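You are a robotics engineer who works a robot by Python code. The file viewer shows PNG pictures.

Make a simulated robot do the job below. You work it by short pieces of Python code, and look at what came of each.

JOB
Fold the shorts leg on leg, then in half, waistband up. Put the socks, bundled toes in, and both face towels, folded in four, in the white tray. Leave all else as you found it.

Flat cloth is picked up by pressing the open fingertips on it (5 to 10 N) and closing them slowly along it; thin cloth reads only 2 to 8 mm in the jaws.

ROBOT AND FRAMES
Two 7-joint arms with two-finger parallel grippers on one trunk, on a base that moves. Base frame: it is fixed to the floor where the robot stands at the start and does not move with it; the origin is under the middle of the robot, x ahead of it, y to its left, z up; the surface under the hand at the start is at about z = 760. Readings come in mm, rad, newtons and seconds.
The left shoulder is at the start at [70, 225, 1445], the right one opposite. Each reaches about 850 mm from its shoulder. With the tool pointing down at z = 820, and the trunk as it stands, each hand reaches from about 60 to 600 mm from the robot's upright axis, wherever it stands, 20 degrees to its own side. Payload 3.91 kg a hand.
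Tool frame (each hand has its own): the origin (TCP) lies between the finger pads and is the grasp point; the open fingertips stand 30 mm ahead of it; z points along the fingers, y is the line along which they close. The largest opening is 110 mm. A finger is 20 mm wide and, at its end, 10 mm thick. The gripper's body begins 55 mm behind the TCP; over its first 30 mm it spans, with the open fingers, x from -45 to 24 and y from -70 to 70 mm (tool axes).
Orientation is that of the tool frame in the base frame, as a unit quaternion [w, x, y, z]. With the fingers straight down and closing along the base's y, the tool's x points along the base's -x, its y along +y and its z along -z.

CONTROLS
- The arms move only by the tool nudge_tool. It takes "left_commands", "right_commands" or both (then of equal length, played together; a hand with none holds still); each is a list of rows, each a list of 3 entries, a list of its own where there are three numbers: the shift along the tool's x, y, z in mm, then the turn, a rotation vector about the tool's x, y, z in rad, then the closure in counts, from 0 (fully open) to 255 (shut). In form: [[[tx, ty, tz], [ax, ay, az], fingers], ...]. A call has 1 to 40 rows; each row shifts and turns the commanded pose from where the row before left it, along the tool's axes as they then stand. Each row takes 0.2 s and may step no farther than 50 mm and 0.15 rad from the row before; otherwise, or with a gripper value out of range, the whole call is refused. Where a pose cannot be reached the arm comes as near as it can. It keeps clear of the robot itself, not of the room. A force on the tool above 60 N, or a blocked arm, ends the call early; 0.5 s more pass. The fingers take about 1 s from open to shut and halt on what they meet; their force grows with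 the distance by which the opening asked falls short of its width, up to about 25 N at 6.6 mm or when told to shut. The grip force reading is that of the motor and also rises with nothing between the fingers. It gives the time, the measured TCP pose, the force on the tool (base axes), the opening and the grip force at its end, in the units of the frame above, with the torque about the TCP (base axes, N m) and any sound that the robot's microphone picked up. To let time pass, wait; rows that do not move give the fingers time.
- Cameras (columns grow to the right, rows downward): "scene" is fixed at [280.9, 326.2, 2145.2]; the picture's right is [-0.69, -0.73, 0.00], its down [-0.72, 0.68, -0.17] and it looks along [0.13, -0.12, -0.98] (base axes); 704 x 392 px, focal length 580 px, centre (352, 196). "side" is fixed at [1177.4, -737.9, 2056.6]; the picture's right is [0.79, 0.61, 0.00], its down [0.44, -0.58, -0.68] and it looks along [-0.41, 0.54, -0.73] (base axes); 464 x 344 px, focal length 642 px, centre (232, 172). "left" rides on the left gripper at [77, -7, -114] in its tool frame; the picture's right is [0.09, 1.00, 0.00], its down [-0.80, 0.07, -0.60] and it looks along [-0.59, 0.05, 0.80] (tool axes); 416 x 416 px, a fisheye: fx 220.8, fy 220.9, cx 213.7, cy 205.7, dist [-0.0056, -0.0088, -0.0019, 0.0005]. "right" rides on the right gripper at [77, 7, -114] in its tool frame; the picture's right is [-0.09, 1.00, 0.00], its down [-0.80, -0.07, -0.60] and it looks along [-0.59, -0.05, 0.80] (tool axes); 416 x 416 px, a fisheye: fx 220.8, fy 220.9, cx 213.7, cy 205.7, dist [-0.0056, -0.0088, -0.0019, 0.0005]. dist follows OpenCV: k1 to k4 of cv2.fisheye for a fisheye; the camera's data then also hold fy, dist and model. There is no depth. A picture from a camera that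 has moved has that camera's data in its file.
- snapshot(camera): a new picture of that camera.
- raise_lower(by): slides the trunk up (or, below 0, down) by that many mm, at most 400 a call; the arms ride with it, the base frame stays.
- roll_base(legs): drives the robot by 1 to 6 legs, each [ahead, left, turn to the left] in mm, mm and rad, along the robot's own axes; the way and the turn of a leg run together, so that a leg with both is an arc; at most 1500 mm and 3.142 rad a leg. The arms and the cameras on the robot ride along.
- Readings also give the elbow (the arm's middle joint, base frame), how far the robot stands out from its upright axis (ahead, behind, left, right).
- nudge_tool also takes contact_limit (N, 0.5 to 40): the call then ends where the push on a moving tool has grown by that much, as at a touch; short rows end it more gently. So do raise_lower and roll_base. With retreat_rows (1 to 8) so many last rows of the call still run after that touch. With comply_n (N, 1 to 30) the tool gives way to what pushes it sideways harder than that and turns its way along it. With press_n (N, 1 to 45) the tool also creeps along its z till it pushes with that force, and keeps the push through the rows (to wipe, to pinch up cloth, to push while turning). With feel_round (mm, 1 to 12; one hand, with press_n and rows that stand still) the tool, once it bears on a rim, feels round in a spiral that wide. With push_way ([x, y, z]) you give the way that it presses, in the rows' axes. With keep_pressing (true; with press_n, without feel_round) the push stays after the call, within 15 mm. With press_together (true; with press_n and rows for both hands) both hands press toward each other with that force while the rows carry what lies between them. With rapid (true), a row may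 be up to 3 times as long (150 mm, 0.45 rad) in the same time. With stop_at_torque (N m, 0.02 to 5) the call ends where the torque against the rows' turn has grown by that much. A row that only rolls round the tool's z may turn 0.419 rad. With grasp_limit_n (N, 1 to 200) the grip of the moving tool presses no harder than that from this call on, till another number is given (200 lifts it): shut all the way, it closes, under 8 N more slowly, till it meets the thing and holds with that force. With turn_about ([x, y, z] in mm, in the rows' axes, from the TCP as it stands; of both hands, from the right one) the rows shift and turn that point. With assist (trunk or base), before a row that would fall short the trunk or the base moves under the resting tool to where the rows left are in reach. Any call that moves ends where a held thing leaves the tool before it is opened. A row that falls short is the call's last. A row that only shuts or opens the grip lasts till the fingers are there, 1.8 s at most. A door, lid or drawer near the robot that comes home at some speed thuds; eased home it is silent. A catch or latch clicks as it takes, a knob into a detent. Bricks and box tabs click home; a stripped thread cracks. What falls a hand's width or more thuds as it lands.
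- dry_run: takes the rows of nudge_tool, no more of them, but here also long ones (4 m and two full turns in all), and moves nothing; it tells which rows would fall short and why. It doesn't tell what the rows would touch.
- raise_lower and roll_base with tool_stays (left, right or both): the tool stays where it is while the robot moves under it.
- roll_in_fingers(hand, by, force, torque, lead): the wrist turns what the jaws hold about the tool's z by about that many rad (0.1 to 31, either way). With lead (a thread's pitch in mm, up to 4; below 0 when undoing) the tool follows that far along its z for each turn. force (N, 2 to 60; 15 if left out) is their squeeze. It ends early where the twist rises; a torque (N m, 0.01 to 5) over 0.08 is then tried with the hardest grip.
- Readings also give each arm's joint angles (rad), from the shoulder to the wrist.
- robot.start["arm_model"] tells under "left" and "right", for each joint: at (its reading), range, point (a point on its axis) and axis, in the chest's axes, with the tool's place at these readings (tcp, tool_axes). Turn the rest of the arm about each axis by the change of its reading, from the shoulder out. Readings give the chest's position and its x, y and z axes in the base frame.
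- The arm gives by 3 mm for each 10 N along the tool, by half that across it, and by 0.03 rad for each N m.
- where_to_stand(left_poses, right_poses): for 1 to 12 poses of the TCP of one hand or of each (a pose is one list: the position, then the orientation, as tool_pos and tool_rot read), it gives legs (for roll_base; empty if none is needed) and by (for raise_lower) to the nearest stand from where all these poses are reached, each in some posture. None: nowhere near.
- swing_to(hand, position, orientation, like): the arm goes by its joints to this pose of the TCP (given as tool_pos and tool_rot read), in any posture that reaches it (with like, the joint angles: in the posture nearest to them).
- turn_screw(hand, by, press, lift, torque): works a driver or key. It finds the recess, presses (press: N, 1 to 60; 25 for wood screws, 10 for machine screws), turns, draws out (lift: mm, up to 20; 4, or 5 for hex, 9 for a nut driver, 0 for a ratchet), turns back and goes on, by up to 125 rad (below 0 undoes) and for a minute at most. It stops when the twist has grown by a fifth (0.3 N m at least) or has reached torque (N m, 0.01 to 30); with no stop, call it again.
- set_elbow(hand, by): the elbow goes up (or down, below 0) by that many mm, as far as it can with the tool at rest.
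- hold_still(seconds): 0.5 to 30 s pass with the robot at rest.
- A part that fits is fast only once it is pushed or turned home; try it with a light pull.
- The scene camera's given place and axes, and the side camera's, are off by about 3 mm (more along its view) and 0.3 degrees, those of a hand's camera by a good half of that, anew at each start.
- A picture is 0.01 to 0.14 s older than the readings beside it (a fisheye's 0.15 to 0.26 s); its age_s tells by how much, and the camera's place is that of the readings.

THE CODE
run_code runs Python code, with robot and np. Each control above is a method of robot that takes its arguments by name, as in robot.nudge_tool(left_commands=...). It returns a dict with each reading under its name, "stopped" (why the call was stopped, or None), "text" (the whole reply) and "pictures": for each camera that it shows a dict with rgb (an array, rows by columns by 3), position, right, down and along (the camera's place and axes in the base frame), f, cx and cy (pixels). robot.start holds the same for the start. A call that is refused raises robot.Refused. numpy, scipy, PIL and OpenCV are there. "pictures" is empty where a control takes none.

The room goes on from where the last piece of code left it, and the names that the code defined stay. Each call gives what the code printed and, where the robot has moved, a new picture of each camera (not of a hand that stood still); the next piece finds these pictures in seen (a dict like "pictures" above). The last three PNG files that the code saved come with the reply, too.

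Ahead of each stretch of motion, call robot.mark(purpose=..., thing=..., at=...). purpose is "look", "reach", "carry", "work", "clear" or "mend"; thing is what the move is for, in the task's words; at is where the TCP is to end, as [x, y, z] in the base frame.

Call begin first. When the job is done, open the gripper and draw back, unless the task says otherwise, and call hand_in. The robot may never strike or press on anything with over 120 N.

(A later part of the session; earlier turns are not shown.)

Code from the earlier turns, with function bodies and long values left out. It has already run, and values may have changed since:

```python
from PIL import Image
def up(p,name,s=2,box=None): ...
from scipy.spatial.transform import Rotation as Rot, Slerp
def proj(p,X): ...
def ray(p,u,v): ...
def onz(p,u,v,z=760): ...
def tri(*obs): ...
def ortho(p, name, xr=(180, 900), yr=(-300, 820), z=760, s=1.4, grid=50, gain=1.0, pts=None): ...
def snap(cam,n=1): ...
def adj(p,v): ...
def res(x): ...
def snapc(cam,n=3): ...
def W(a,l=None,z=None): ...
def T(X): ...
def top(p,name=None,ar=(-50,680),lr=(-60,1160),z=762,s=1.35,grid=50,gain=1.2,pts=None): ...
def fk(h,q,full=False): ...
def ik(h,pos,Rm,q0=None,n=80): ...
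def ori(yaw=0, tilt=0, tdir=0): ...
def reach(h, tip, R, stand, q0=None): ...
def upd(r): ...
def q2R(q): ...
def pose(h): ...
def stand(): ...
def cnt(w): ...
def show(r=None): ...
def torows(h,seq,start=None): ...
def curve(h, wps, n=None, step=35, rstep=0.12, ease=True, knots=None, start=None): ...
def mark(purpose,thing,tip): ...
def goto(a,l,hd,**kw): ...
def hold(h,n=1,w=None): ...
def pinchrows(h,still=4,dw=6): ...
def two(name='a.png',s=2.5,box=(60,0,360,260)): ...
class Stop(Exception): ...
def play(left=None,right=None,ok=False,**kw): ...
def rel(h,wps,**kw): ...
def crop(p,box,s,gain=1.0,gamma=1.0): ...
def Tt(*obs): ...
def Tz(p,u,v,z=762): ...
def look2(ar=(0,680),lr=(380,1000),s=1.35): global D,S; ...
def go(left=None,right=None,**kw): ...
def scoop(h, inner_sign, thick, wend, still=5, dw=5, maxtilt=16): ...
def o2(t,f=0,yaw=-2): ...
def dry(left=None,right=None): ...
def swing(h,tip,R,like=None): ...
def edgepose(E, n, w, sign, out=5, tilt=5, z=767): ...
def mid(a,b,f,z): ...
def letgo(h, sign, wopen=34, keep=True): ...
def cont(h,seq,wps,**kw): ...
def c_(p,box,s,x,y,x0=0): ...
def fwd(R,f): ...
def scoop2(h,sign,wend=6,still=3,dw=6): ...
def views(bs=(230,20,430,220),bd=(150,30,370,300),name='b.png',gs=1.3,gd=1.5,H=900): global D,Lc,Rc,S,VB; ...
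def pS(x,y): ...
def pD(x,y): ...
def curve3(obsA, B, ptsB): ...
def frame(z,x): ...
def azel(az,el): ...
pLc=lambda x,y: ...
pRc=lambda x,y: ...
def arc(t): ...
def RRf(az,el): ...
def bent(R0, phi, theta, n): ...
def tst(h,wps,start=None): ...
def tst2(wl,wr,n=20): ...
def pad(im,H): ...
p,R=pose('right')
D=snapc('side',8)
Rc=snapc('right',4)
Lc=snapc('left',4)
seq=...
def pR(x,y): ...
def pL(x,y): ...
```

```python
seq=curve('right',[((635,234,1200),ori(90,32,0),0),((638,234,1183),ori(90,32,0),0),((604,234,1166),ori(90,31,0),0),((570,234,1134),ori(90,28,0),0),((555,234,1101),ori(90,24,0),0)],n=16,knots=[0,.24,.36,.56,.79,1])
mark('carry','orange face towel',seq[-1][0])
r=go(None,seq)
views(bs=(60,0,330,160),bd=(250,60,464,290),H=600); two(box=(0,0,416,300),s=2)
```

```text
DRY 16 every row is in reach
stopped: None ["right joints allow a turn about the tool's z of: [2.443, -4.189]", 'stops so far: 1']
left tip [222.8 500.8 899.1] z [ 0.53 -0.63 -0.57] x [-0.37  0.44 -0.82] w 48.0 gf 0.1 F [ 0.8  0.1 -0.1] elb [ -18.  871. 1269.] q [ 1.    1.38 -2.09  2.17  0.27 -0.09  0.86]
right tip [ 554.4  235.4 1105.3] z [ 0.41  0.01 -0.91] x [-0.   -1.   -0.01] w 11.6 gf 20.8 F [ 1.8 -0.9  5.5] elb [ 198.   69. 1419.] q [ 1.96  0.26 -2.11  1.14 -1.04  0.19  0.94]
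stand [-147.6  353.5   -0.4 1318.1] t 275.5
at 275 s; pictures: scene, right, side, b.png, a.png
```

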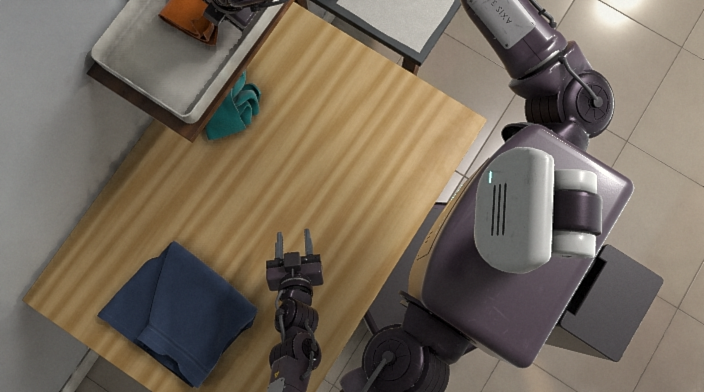

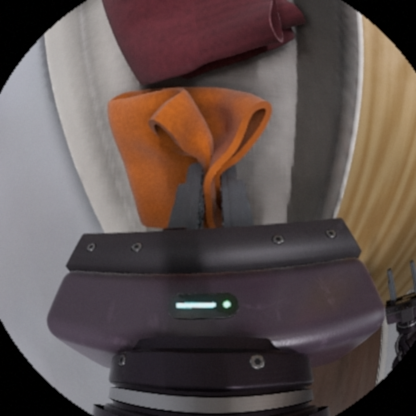

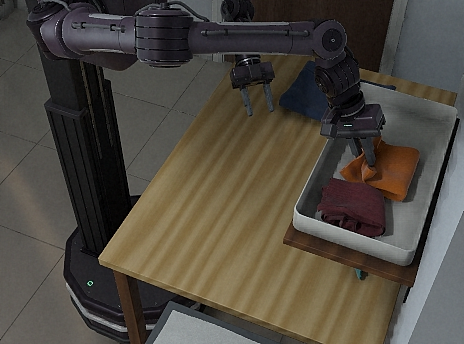

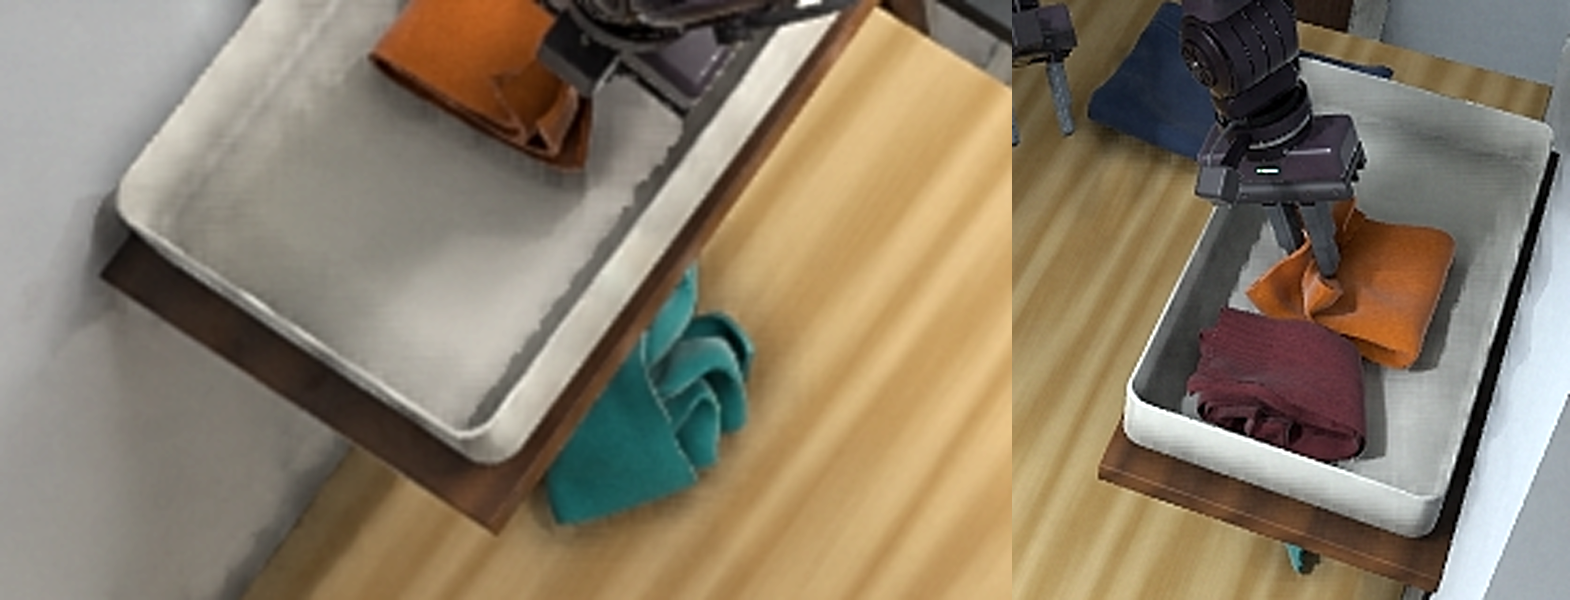

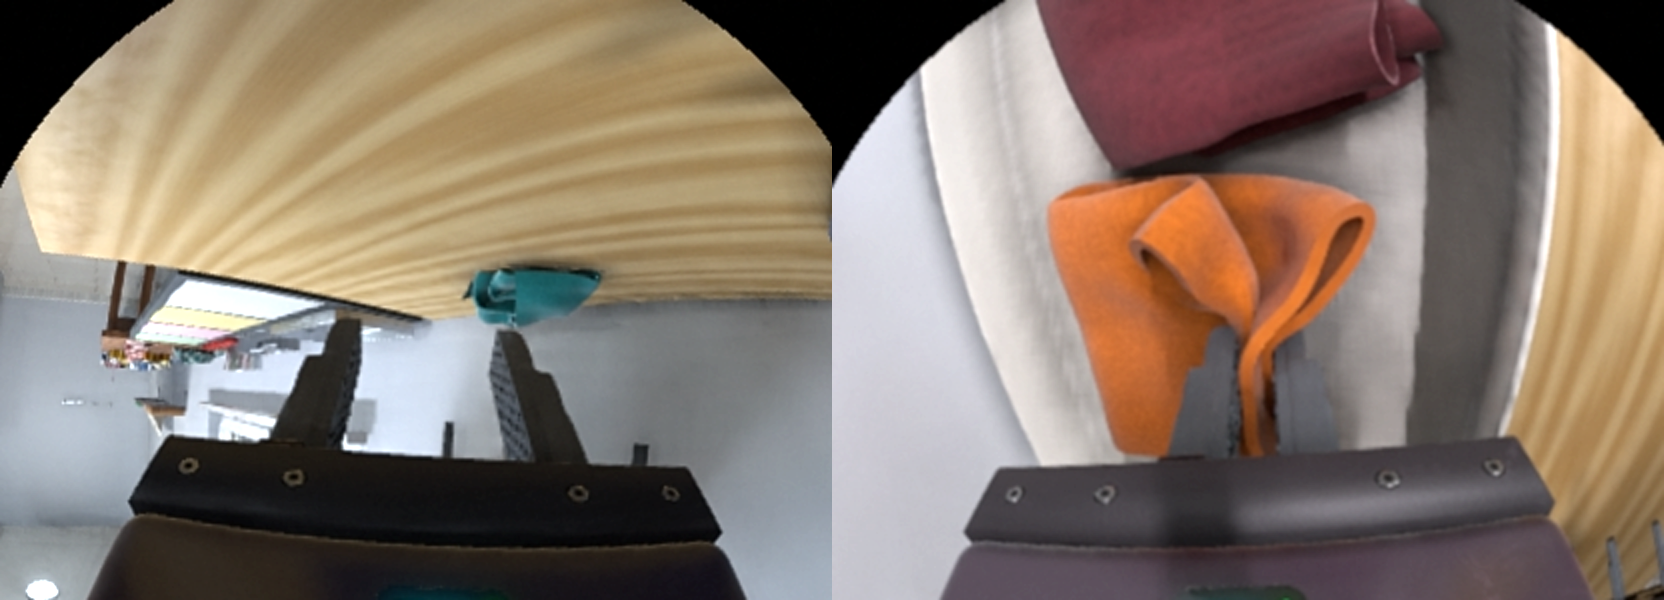

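```python
p,R=pose('right')
seq=[(p+[-(w-11.6)/2,-.5,dz],ori(90,ln,0),w) for w,dz,ln in ((18,2,23),(28,3,21),(38,4,19),(48,5,17),(50,7,16))]
mark('clear','orange face towel',seq[-1][0])
r=go(None,seq)
views(bs=(130,0,280,100),bd=(300,110,450,250),H=600); two(box=(0,0,416,300),s=2)
```

```text
DRY 5 every row is in reach
stopped: None ["right joints allow a turn about the tool's z of: [2.269, -4.189]", 'stops so far: 1']
left tip [223.7 500.8 898.9] z [ 0.53 -0.63 -0.57] x [-0.37  0.44 -0.82] w 48.0 gf 0.1 F [ 0.9 -0.  -0.2] elb [ -18.  871. 1269.] q [ 1.    1.38 -2.09  2.17  0.27 -0.09  0.86]
right tip [ 535.1  234.8 1107.4] z [ 0.27 -0.   -0.96] x [ 0.01 -1.    0.01] w 51.0 gf 0.0 F [ 1.3 -1.4 -1.4] elb [ 201.   90. 1421.] q [ 1.96  0.19 -2.13  1.02 -1.16  0.37  0.86]
stand [-147.6  353.5   -0.4 1317.9] t 277.8
at 278 s; pictures: scene, right, side, b.png, a.png
```

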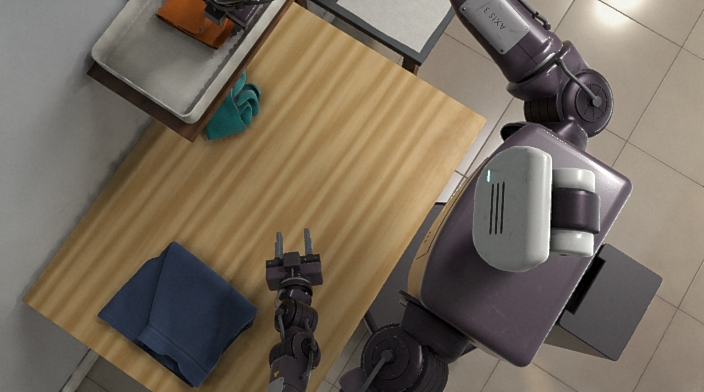

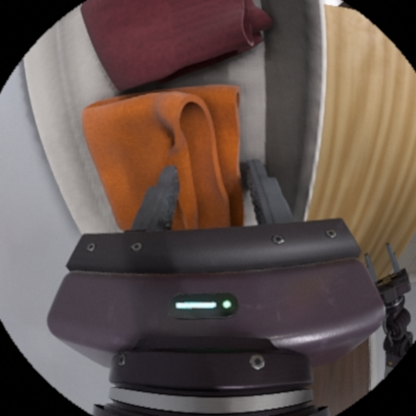

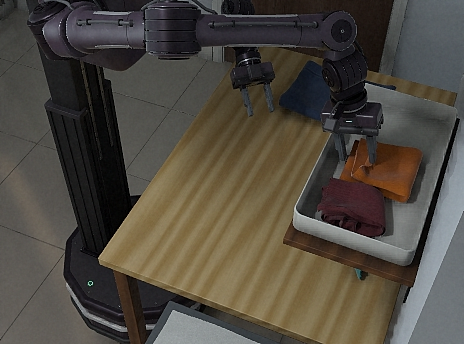

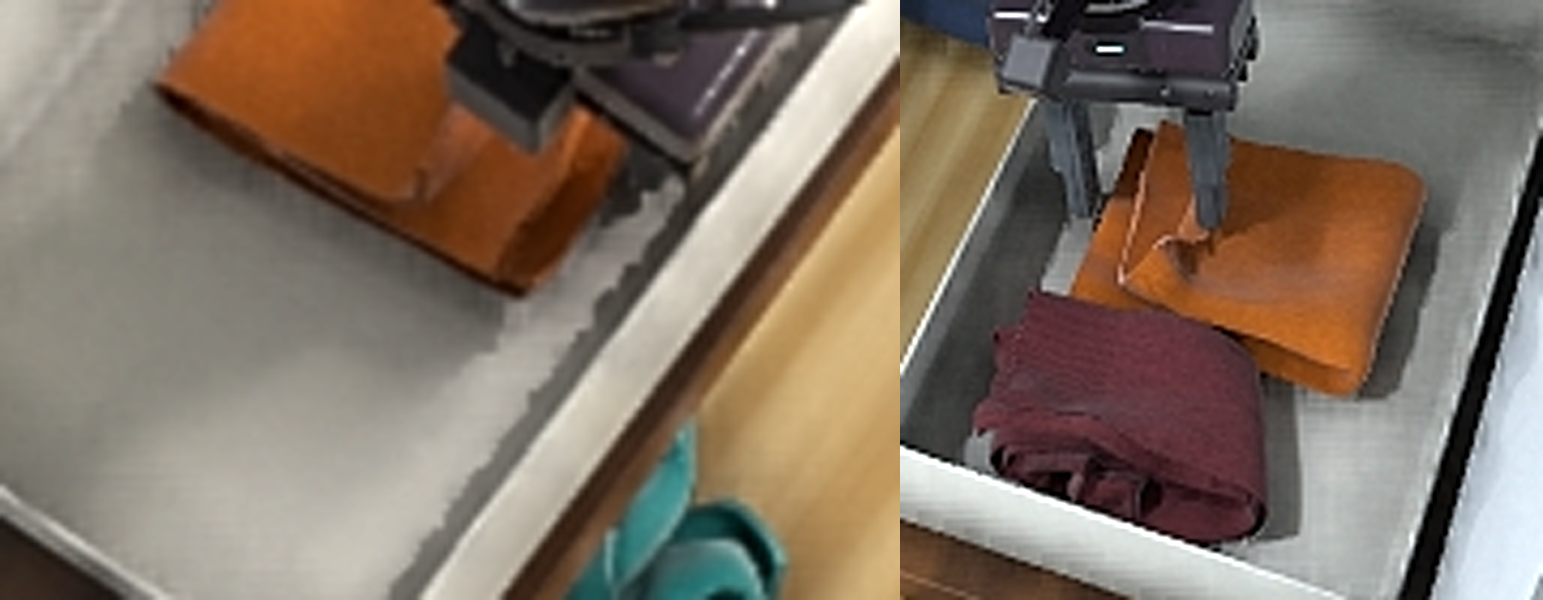

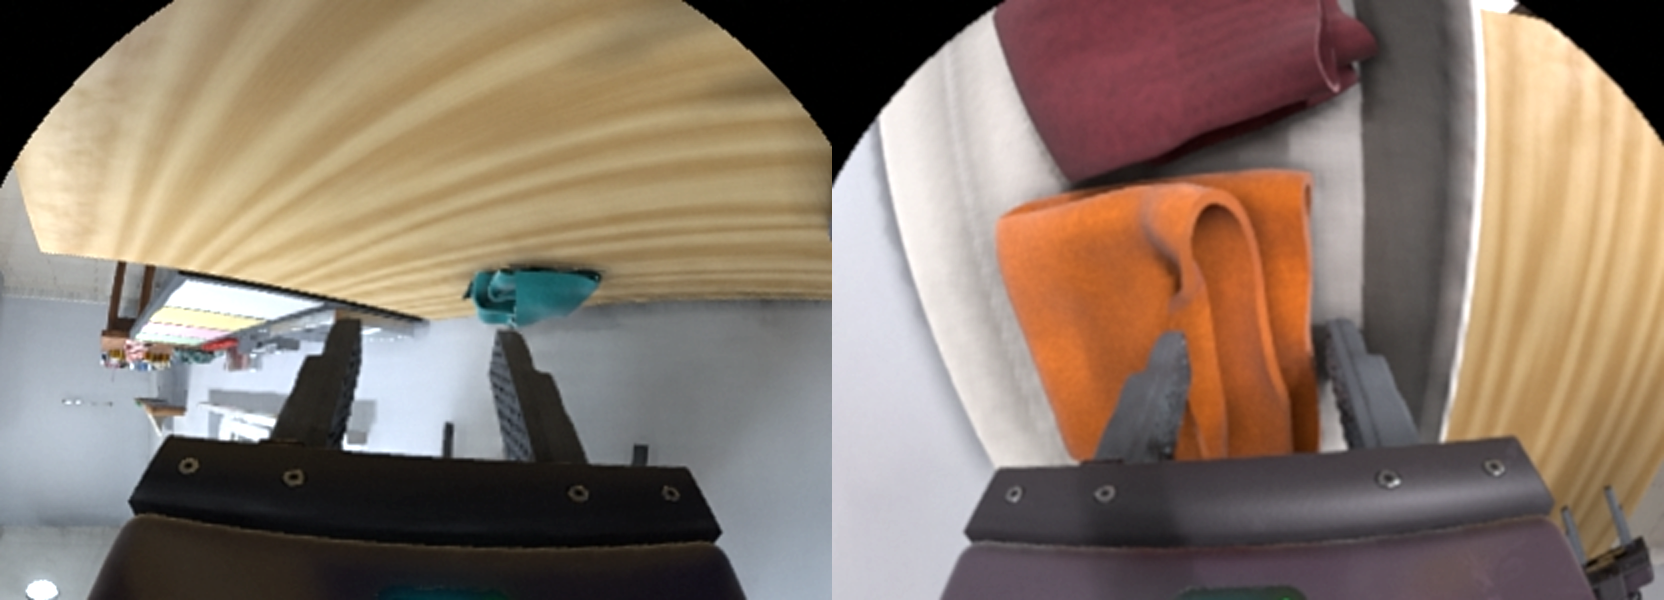

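```python
D=snapc('side',10); Rc=snapc('right',6); S=snapc('scene',8)
Image.fromarray(np.hstack([crop(D,(335,130,400,200),11,1.7,0.9),crop(Rc,(130,80,260,232),5.07,1.2,1)[:770]])).save('a.png')
Image.fromarray(np.hstack([top(S,None,ar=(470,700),lr=(150,340),z=1092,s=3.5,grid=20,gain=1.4),top(Rc,None,ar=(470,700),lr=(150,340),z=1092,s=3.5,grid=20,gain=1.1)])).save('b.png')
```

```text
at 278 s; pictures: a.png, b.png
```

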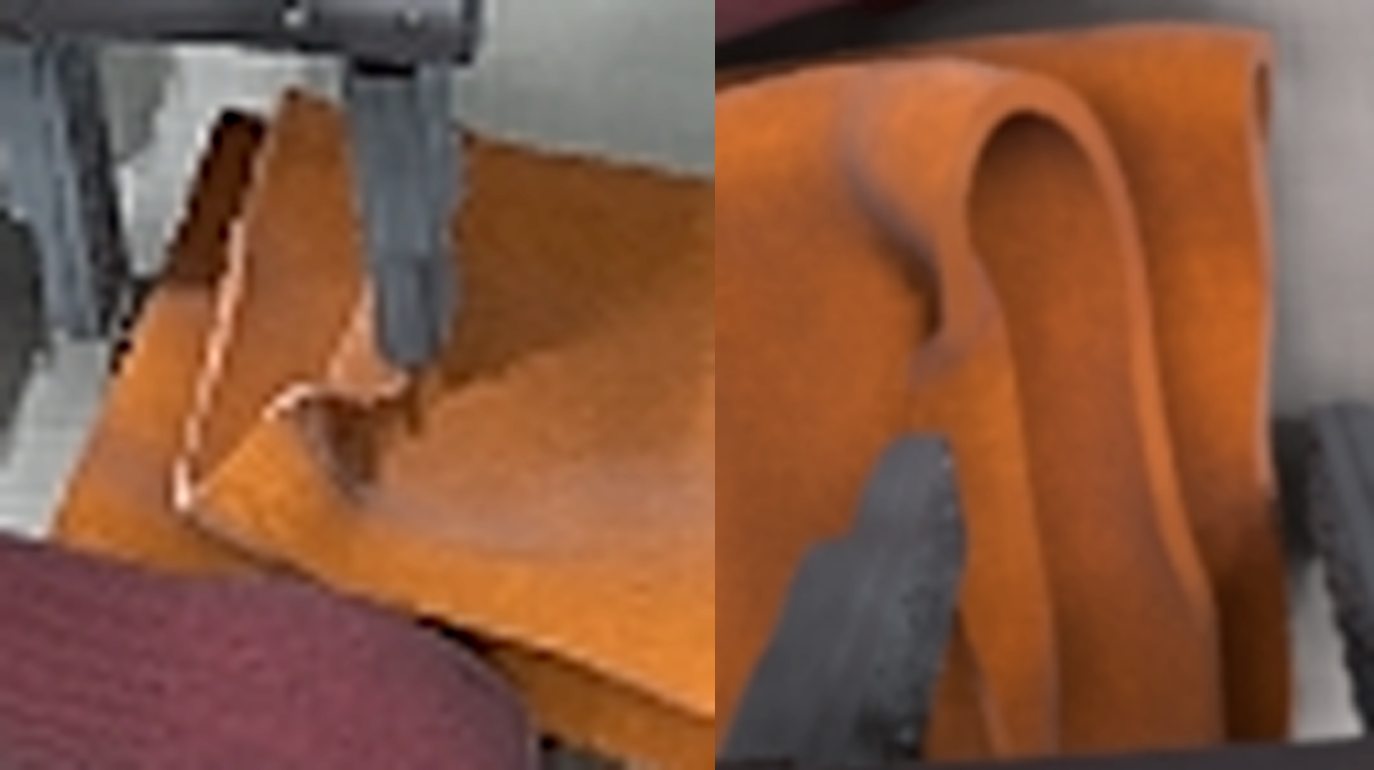

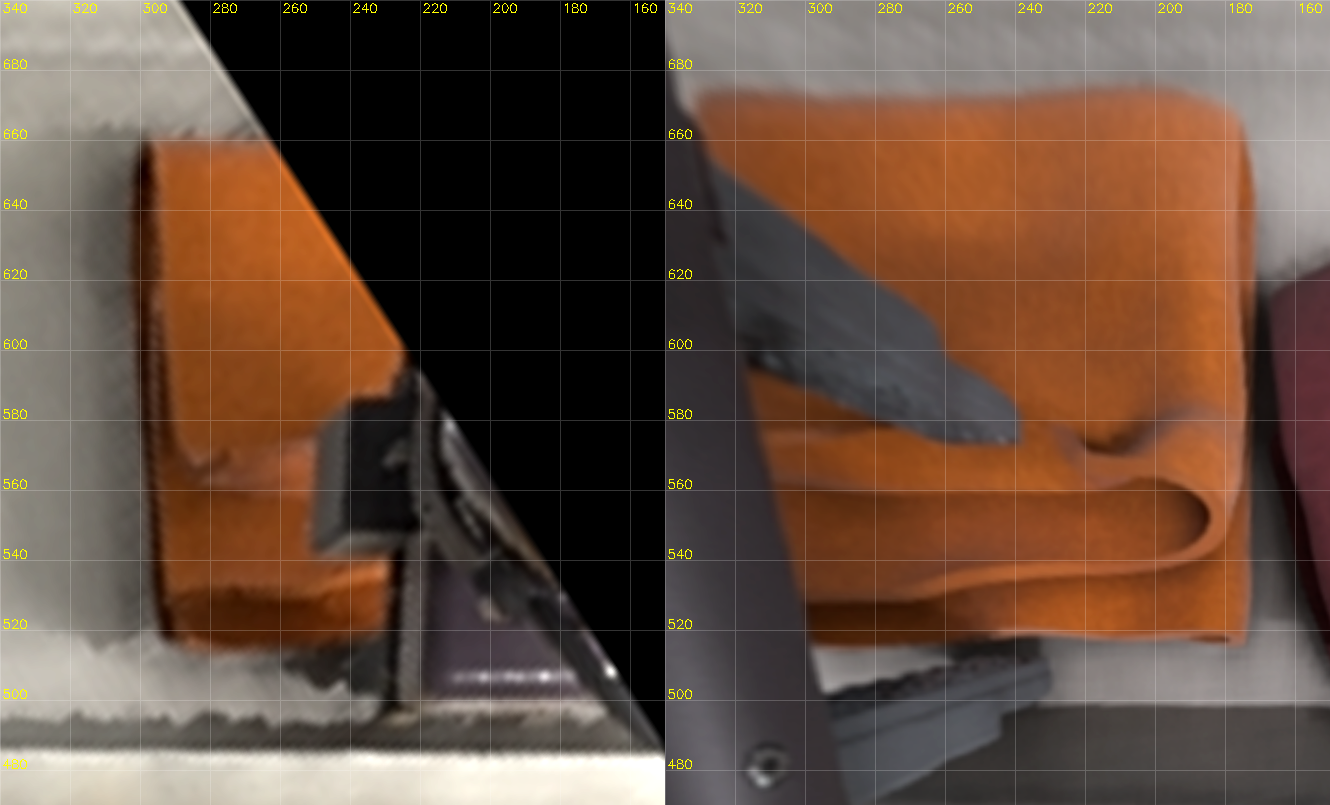

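```python
p,R=pose('right')
seq=curve('right',[(p+[4,0,16],R,50)],n=3)
r=go(None,seq,quiet=True)
D=snapc('side',10); Rc=snapc('right',6); S=snapc('scene',8)
Image.fromarray(np.hstack([crop(D,(335,130,420,205),10,1.7,0.9),crop(Rc,(80,80,260,232),4.94,1.2,1)[:750]])).save('a.png')
Image.fromarray(np.hstack([top(S,None,ar=(470,700),lr=(150,340),z=1092,s=3.5,grid=20,gain=1.4),top(Rc,None,ar=(470,700),lr=(150,340),z=1092,s=3.5,grid=20,gain=1.1)])).save('b.png')
```

```text
DRY 3 every row is in reach
at 279 s; pictures: scene, right, side, a.png, b.png
```

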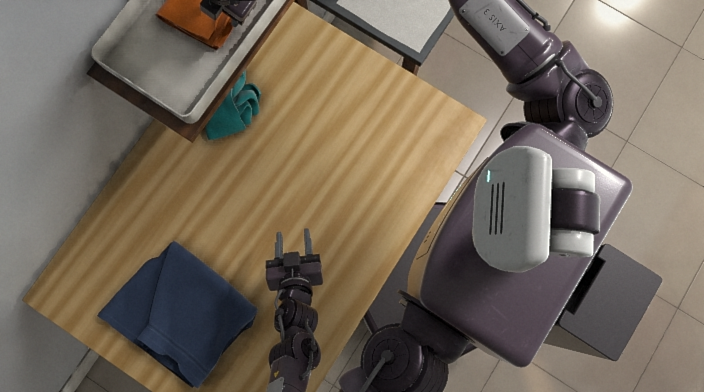

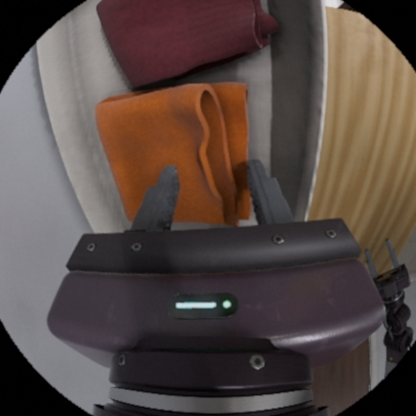

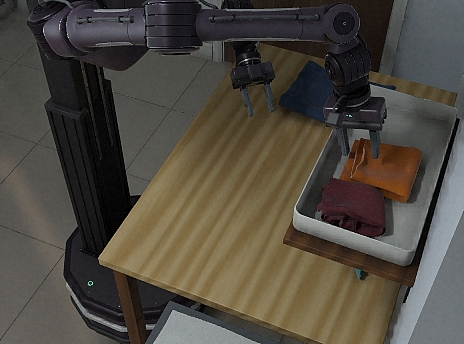

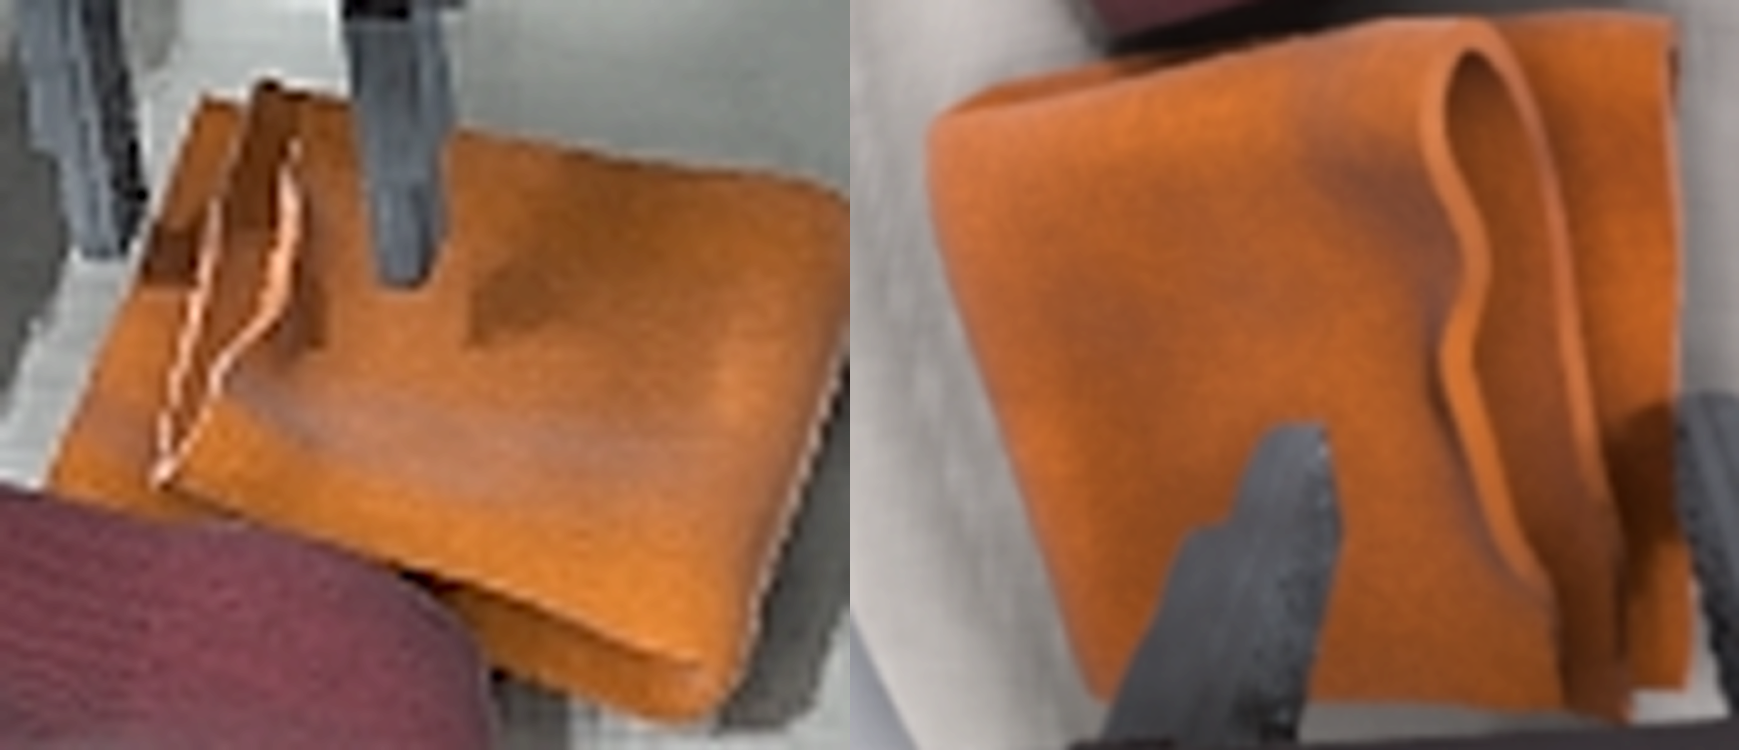

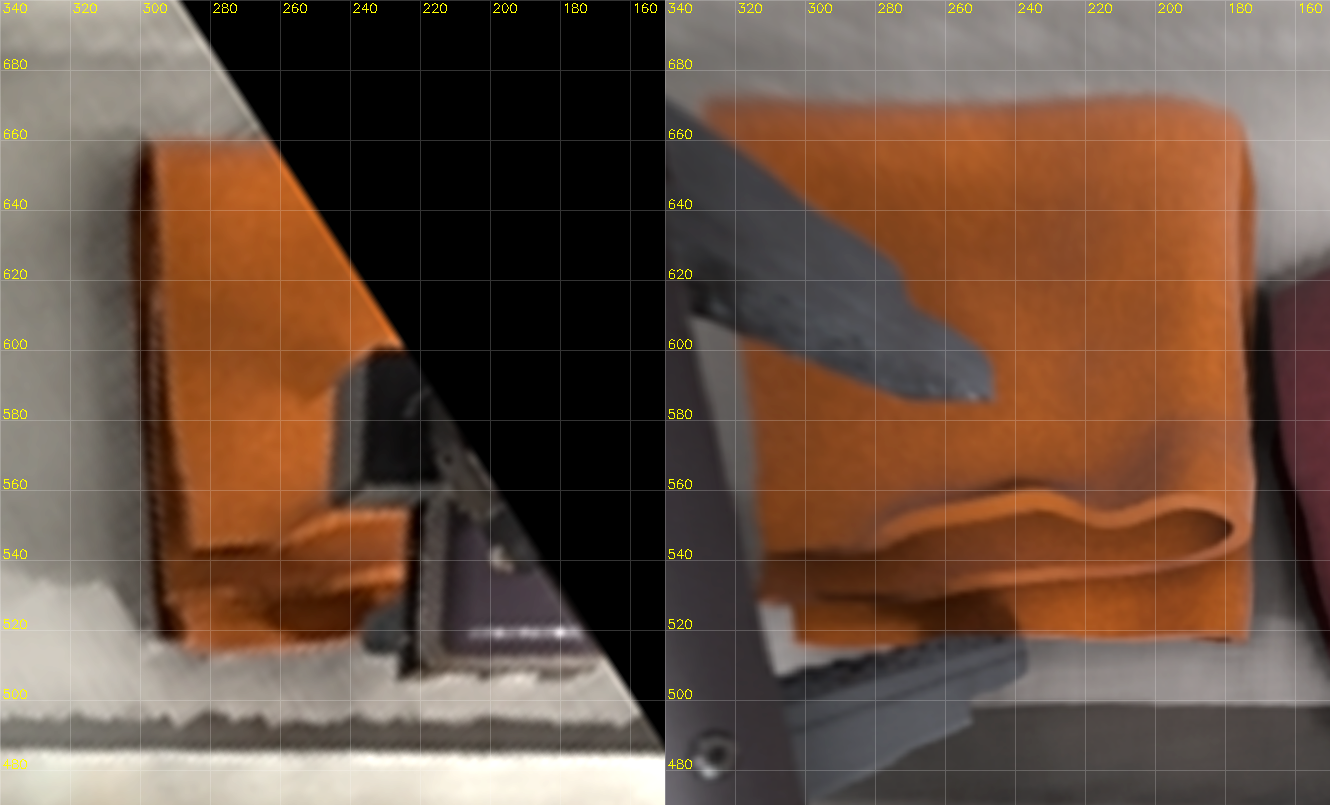

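```python
d_=lambda x,y:c_(D,(335,130,420,205),10,x,y); r_=lambda x,y:c_(Rc,(80,80,260,232),4.94,x,y,850)
print('hem peak',Tt(d_(272,305),r_(1452,360)))
print('tube',Tt(d_(160,478),r_(1470,30)))
print('tube top',Tt(d_(215,385),r_(1430,140)))
print('3rd corner',Tt(d_(262,88),r_(1630,720)))
print('2nd corner',Tt(d_(205,100),r_(1690,688)))
print('fold right',Tt(d_(700,665),r_(935,125)))
show()
```

```text
hem peak (array([ 545.9,  218.8, 1121.6]), [1.1, 1.1])
tube (array([ 539.2,  171.1, 1115. ]), [2.4, 2.4])
tube top (array([ 542.6,  184.5, 1129.8]), [0.8, 0.8])
3rd corner (array([ 524.3,  297.6, 1105.2]), [2.1, 2.1])
2nd corner (array([ 513.5,  293.5, 1100.1]), [1.3, 1.3])
fold right (array([ 647.2,  173.5, 1107.2]), [2.0, 2.0])
left tip [223.7 500.9 898.9] z [ 0.53 -0.63 -0.57] x [-0.37  0.44 -0.82] w 48.0 gf 0.1 F [ 0.9 -0.  -0.2] elb [ -18.  871. 1269.] q [ 0.99  1.38 -2.09  2.17  0.27 -0.09  0.86]
right tip [ 539.1  234.6 1123.1] z [ 0.27 -0.   -0.96] x [ 0.01 -1.    0.01] w 51.0 gf 0.0 F [ 0.3  0.4 -1.3] elb [ 199.   96. 1426.] q [ 1.98  0.17 -2.13  0.98 -1.19  0.4   0.84]
stand [-147.6  353.5   -0.4 1317.9] t 278.8
at 279 s; pictures: none, as the robot has not moved
```

```python
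R=ori(90,12,0)
seq=curve('right',[((536,226,1110),R,52),((535,224,1096),R,52)],n=4)
seq+=[(np.array([535-(52-w)/2,224,1096-(52-w)*.03]),R,w) for w in (47,42,37,32,28,28)]
pe=seq[-1][0]
seq=cont('right',seq,[(pe+[0,0,50],R,28)],n=5)
mark('mend','orange face towel',pe)
r=go(None,seq)
D=snapc('side',10); Rc=snapc('right',6); S=snapc('scene',8)
Image.fromarray(np.hstack([crop(D,(335,130,420,205),10,1.7,0.9),crop(Rc,(80,80,260,232),4.94,1.2,1)[:750]])).save('a.png')
Image.fromarray(np.hstack([top(S,None,ar=(470,700),lr=(150,340),z=1092,s=3.5,grid=20,gain=1.4),top(Rc,None,ar=(470,700),lr=(150,340),z=1092,s=3.5,grid=20,gain=1.1)])).save('b.png')
```

```text
DRY 15 every row is in reach
stopped: None ["right joints allow a turn about the tool's z of: [2.269, -4.014]", 'stops so far: 1']
left tip [223.7 500.8 898.9] z [ 0.53 -0.63 -0.57] x [-0.37  0.44 -0.82] w 48.0 gf 0.1 F [1.1 0.  0.3] elb [ -18.  871. 1269.] q [ 0.99  1.38 -2.09  2.17  0.27 -0.09  0.86]
right tip [ 522.9  224.3 1145.6] z [ 0.21 -0.   -0.98] x [-0. -1.  0.] w 26.4 gf 0.0 F [ 1.9  0.2 -0.6] elb [ 193.   92. 1441.] q [ 2.03  0.18 -2.14  0.99 -1.25  0.49  0.81]
stand [-147.6  353.5   -0.4 1318.1] t 282.4
at 282 s; pictures: scene, right, side, a.png, b.png
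```

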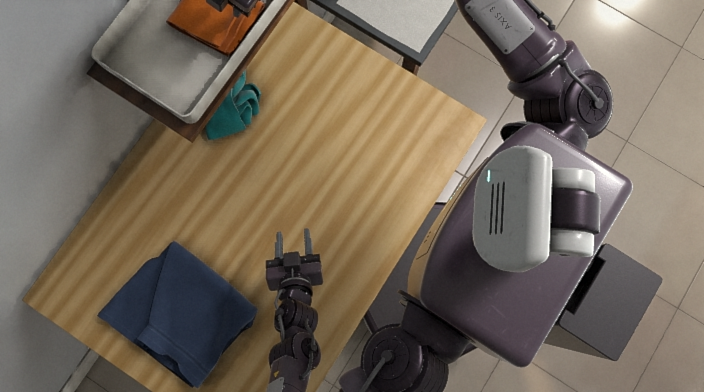

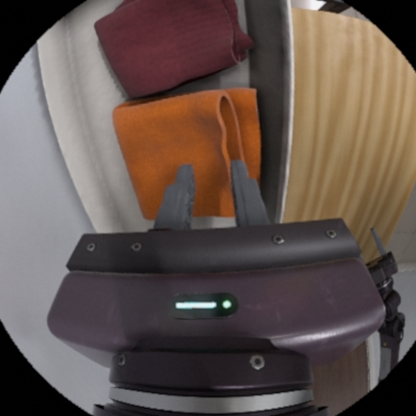

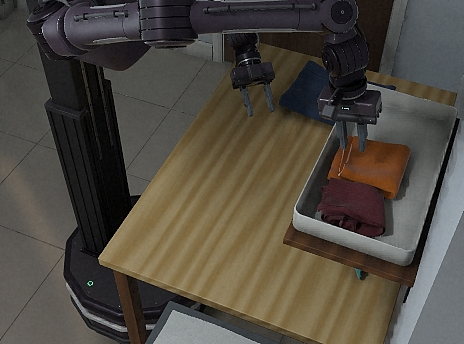

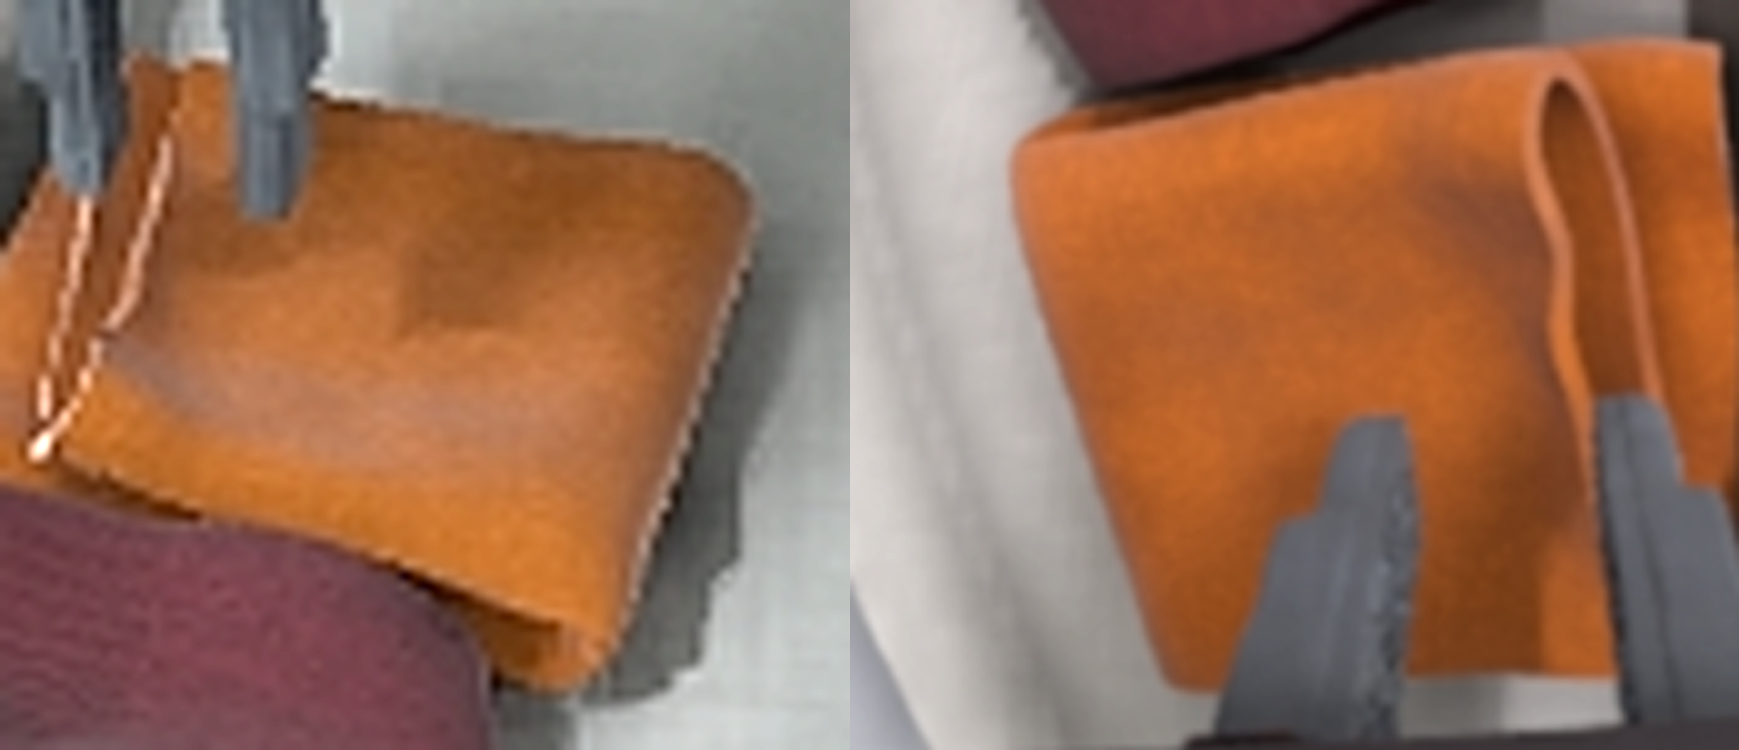

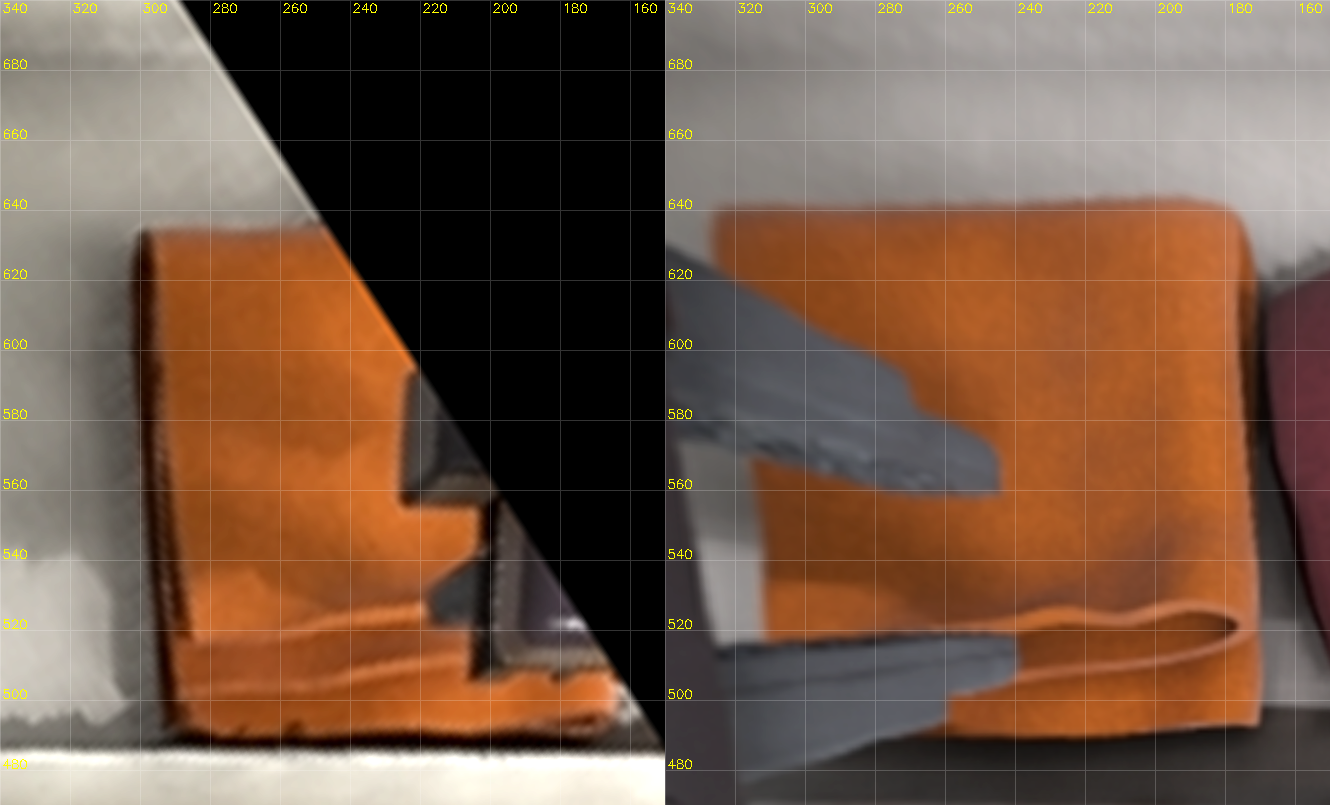

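```python
Lc=snapc('left',8); S=snapc('scene',8)
Image.fromarray(np.hstack([crop(S,(195,62,275,152),9,1.4),crop(Lc,(222,120,310,175),11,1.7,0.85)[:810] if False else np.vstack([crop(Lc,(222,120,310,175),11,1.7,0.85),np.zeros((205,968,3),np.uint8)])])).save('a.png')
def handpts(tip,R,w=50):
    M=R.as_matrix(); P=[]
    for sy in(-1,1):
        for sx in(-10,10): P.append((sx,sy*(w/2+10),0))
        for sx in(-45,24):
            for zz in(-85,-115): P.append((sx,sy*65,zz))
    for dx in(-18,18):
        for dy in(-18,25):
            for dz in(-18,18): P.append((77+dx,dy,-144+dz))
    for v in np.vstack([np.eye(3),-np.eye(3)]): P.append(tuple(np.array([0,0,-220])+55*v))
    return tip+np.array(P,float)@M.T
def boxd(P,lo,hi): return np.linalg.norm(np.maximum(np.maximum(np.array(lo)-P,P-np.array(hi)),0),axis=-1)
def clear(seq):
    return [(int(boxd(handpts(p,R,w),(457,0,1054),(705,467,1130)).min()),int(handpts(p,R,w)[4-4:][:,2].min()-760)) for p,R,w in seq]
hem=np.array([.68,-.48,.45]); 
Rg=frame(azel(55,-45),hem*[1,1,.5]); print(Rg.as_matrix().T.round(2))
Q=np.array([509,329,788.]); pre=Q-65*Rg.as_matrix()[:,2]
p,R=pose('right'); sr=Slerp([0,1],Rot.concatenate([R,Rg]))
seq=curve('right',[((490,222,1180),sr(.08),30),((405,222,1160),sr(.3),32),((385,235,1020),sr(.65),34),((430,262,875),sr(.95),36),(pre,Rg,36)],n=24)
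print(pre,clear(seq)); print(dry(None,seq))
```

```text
[[ 0.88 -0.46  0.13]
 [-0.25 -0.68 -0.69]
 [ 0.41  0.58 -0.71]]
[482.6373 291.3502 833.9619] [(24, 394), (37, 407), (43, 413), (42, 411), (47, 407), (48, 400), (47, 391), (43, 379), (38, 359), (40, 332), (44, 302), (47, 272), (52, 244), (48, 218), (41, 192), (32, 167), (27, 143), (28, 122), (32, 104), (44, 89), (56, 77), (58, 67), (57, 59), (56, 53)]
every row is in reach
at 282 s; pictures: scene, side, a.png
```

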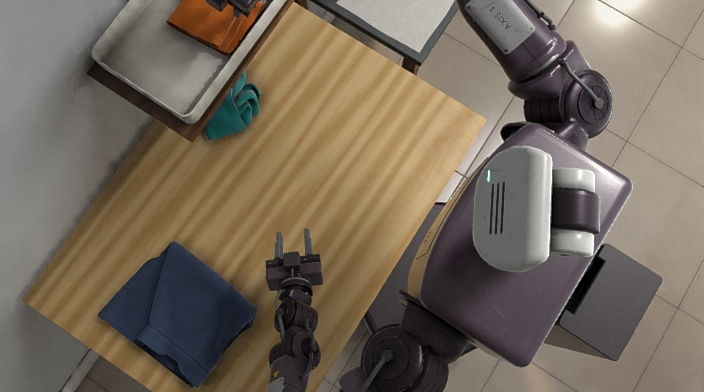

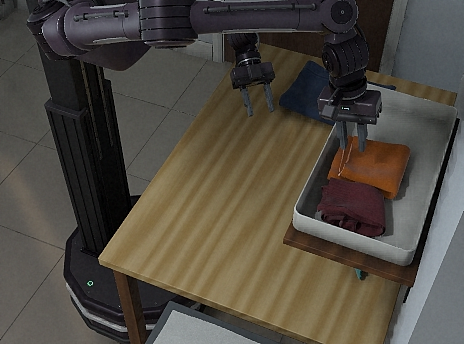

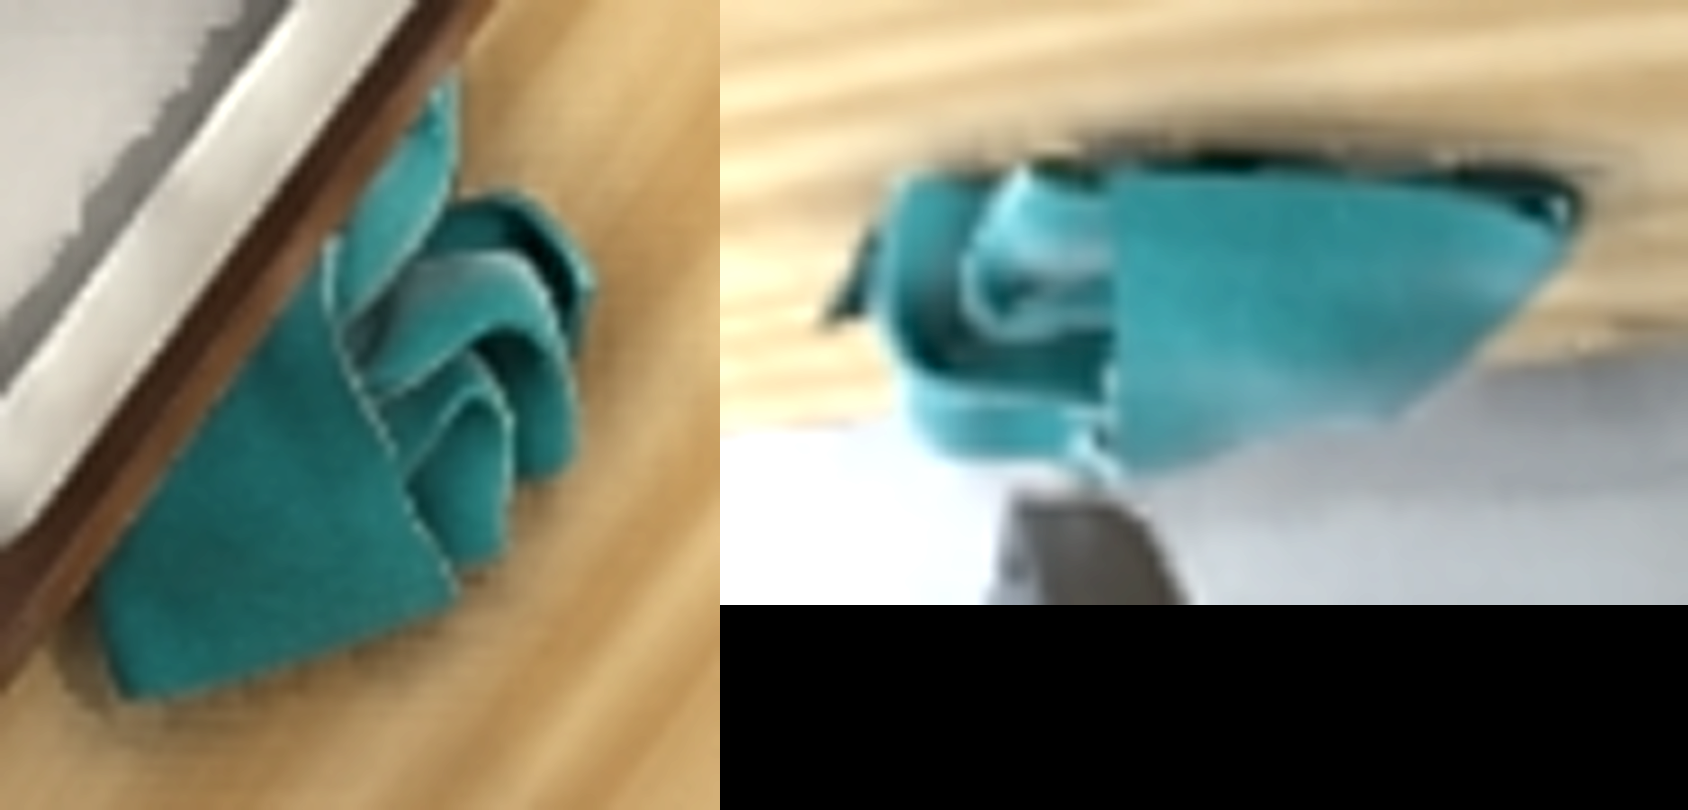

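```python
seq=curve('right',[((488,222,1182),sr(.08),30),((398,222,1160),sr(.3),32),((372,235,1020),sr(.65),34),((420,262,875),sr(.95),36),(pre+[-4,0,0],Rg,36)],n=24)
print(min(c[0] for c in clear(seq)[1:]))
mark('reach','teal face towel',pre)
r=go(None,seq)
Rc=snapc('right',6); S=snapc('scene',6); Lc=snapc('left',6)
Image.fromarray(crop(Rc,(60,20,360,240),4.5,1.4,0.85)).save('a.png')
Image.fromarray(np.hstack([crop(S,(195,62,295,152),7,1.4),crop(Lc,(200,110,310,200),7,1.7,0.85)])).save('b.png')
```

```text
37
DRY 24 every row is in reach
stopped: None ["right joints allow a turn about the tool's z of: [5.061, -2.967]", 'stops so far: 1']
left tip [224.2 500.9 898.6] z [ 0.53 -0.62 -0.58] x [-0.37  0.44 -0.82] w 48.0 gf 0.0 F [ 2.5 -0.5  0.5] elb [ -17.  871. 1269.] q [ 0.99  1.37 -2.1   2.16  0.27 -0.09  0.86]
right tip [477.2 290.9 833.9] z [ 0.4   0.58 -0.71] x [ 0.88 -0.46  0.12] w 35.2 gf 0.1 F [1.5 0.3 0.1] elb [ 174.   -6. 1231.] q [ 1.27  0.52 -2.08  1.2  -0.1   0.15 -0.36]
stand [-147.6  353.5   -0.4 1318.5] t 287.6
at 288 s; pictures: scene, right, side, a.png, b.png
```

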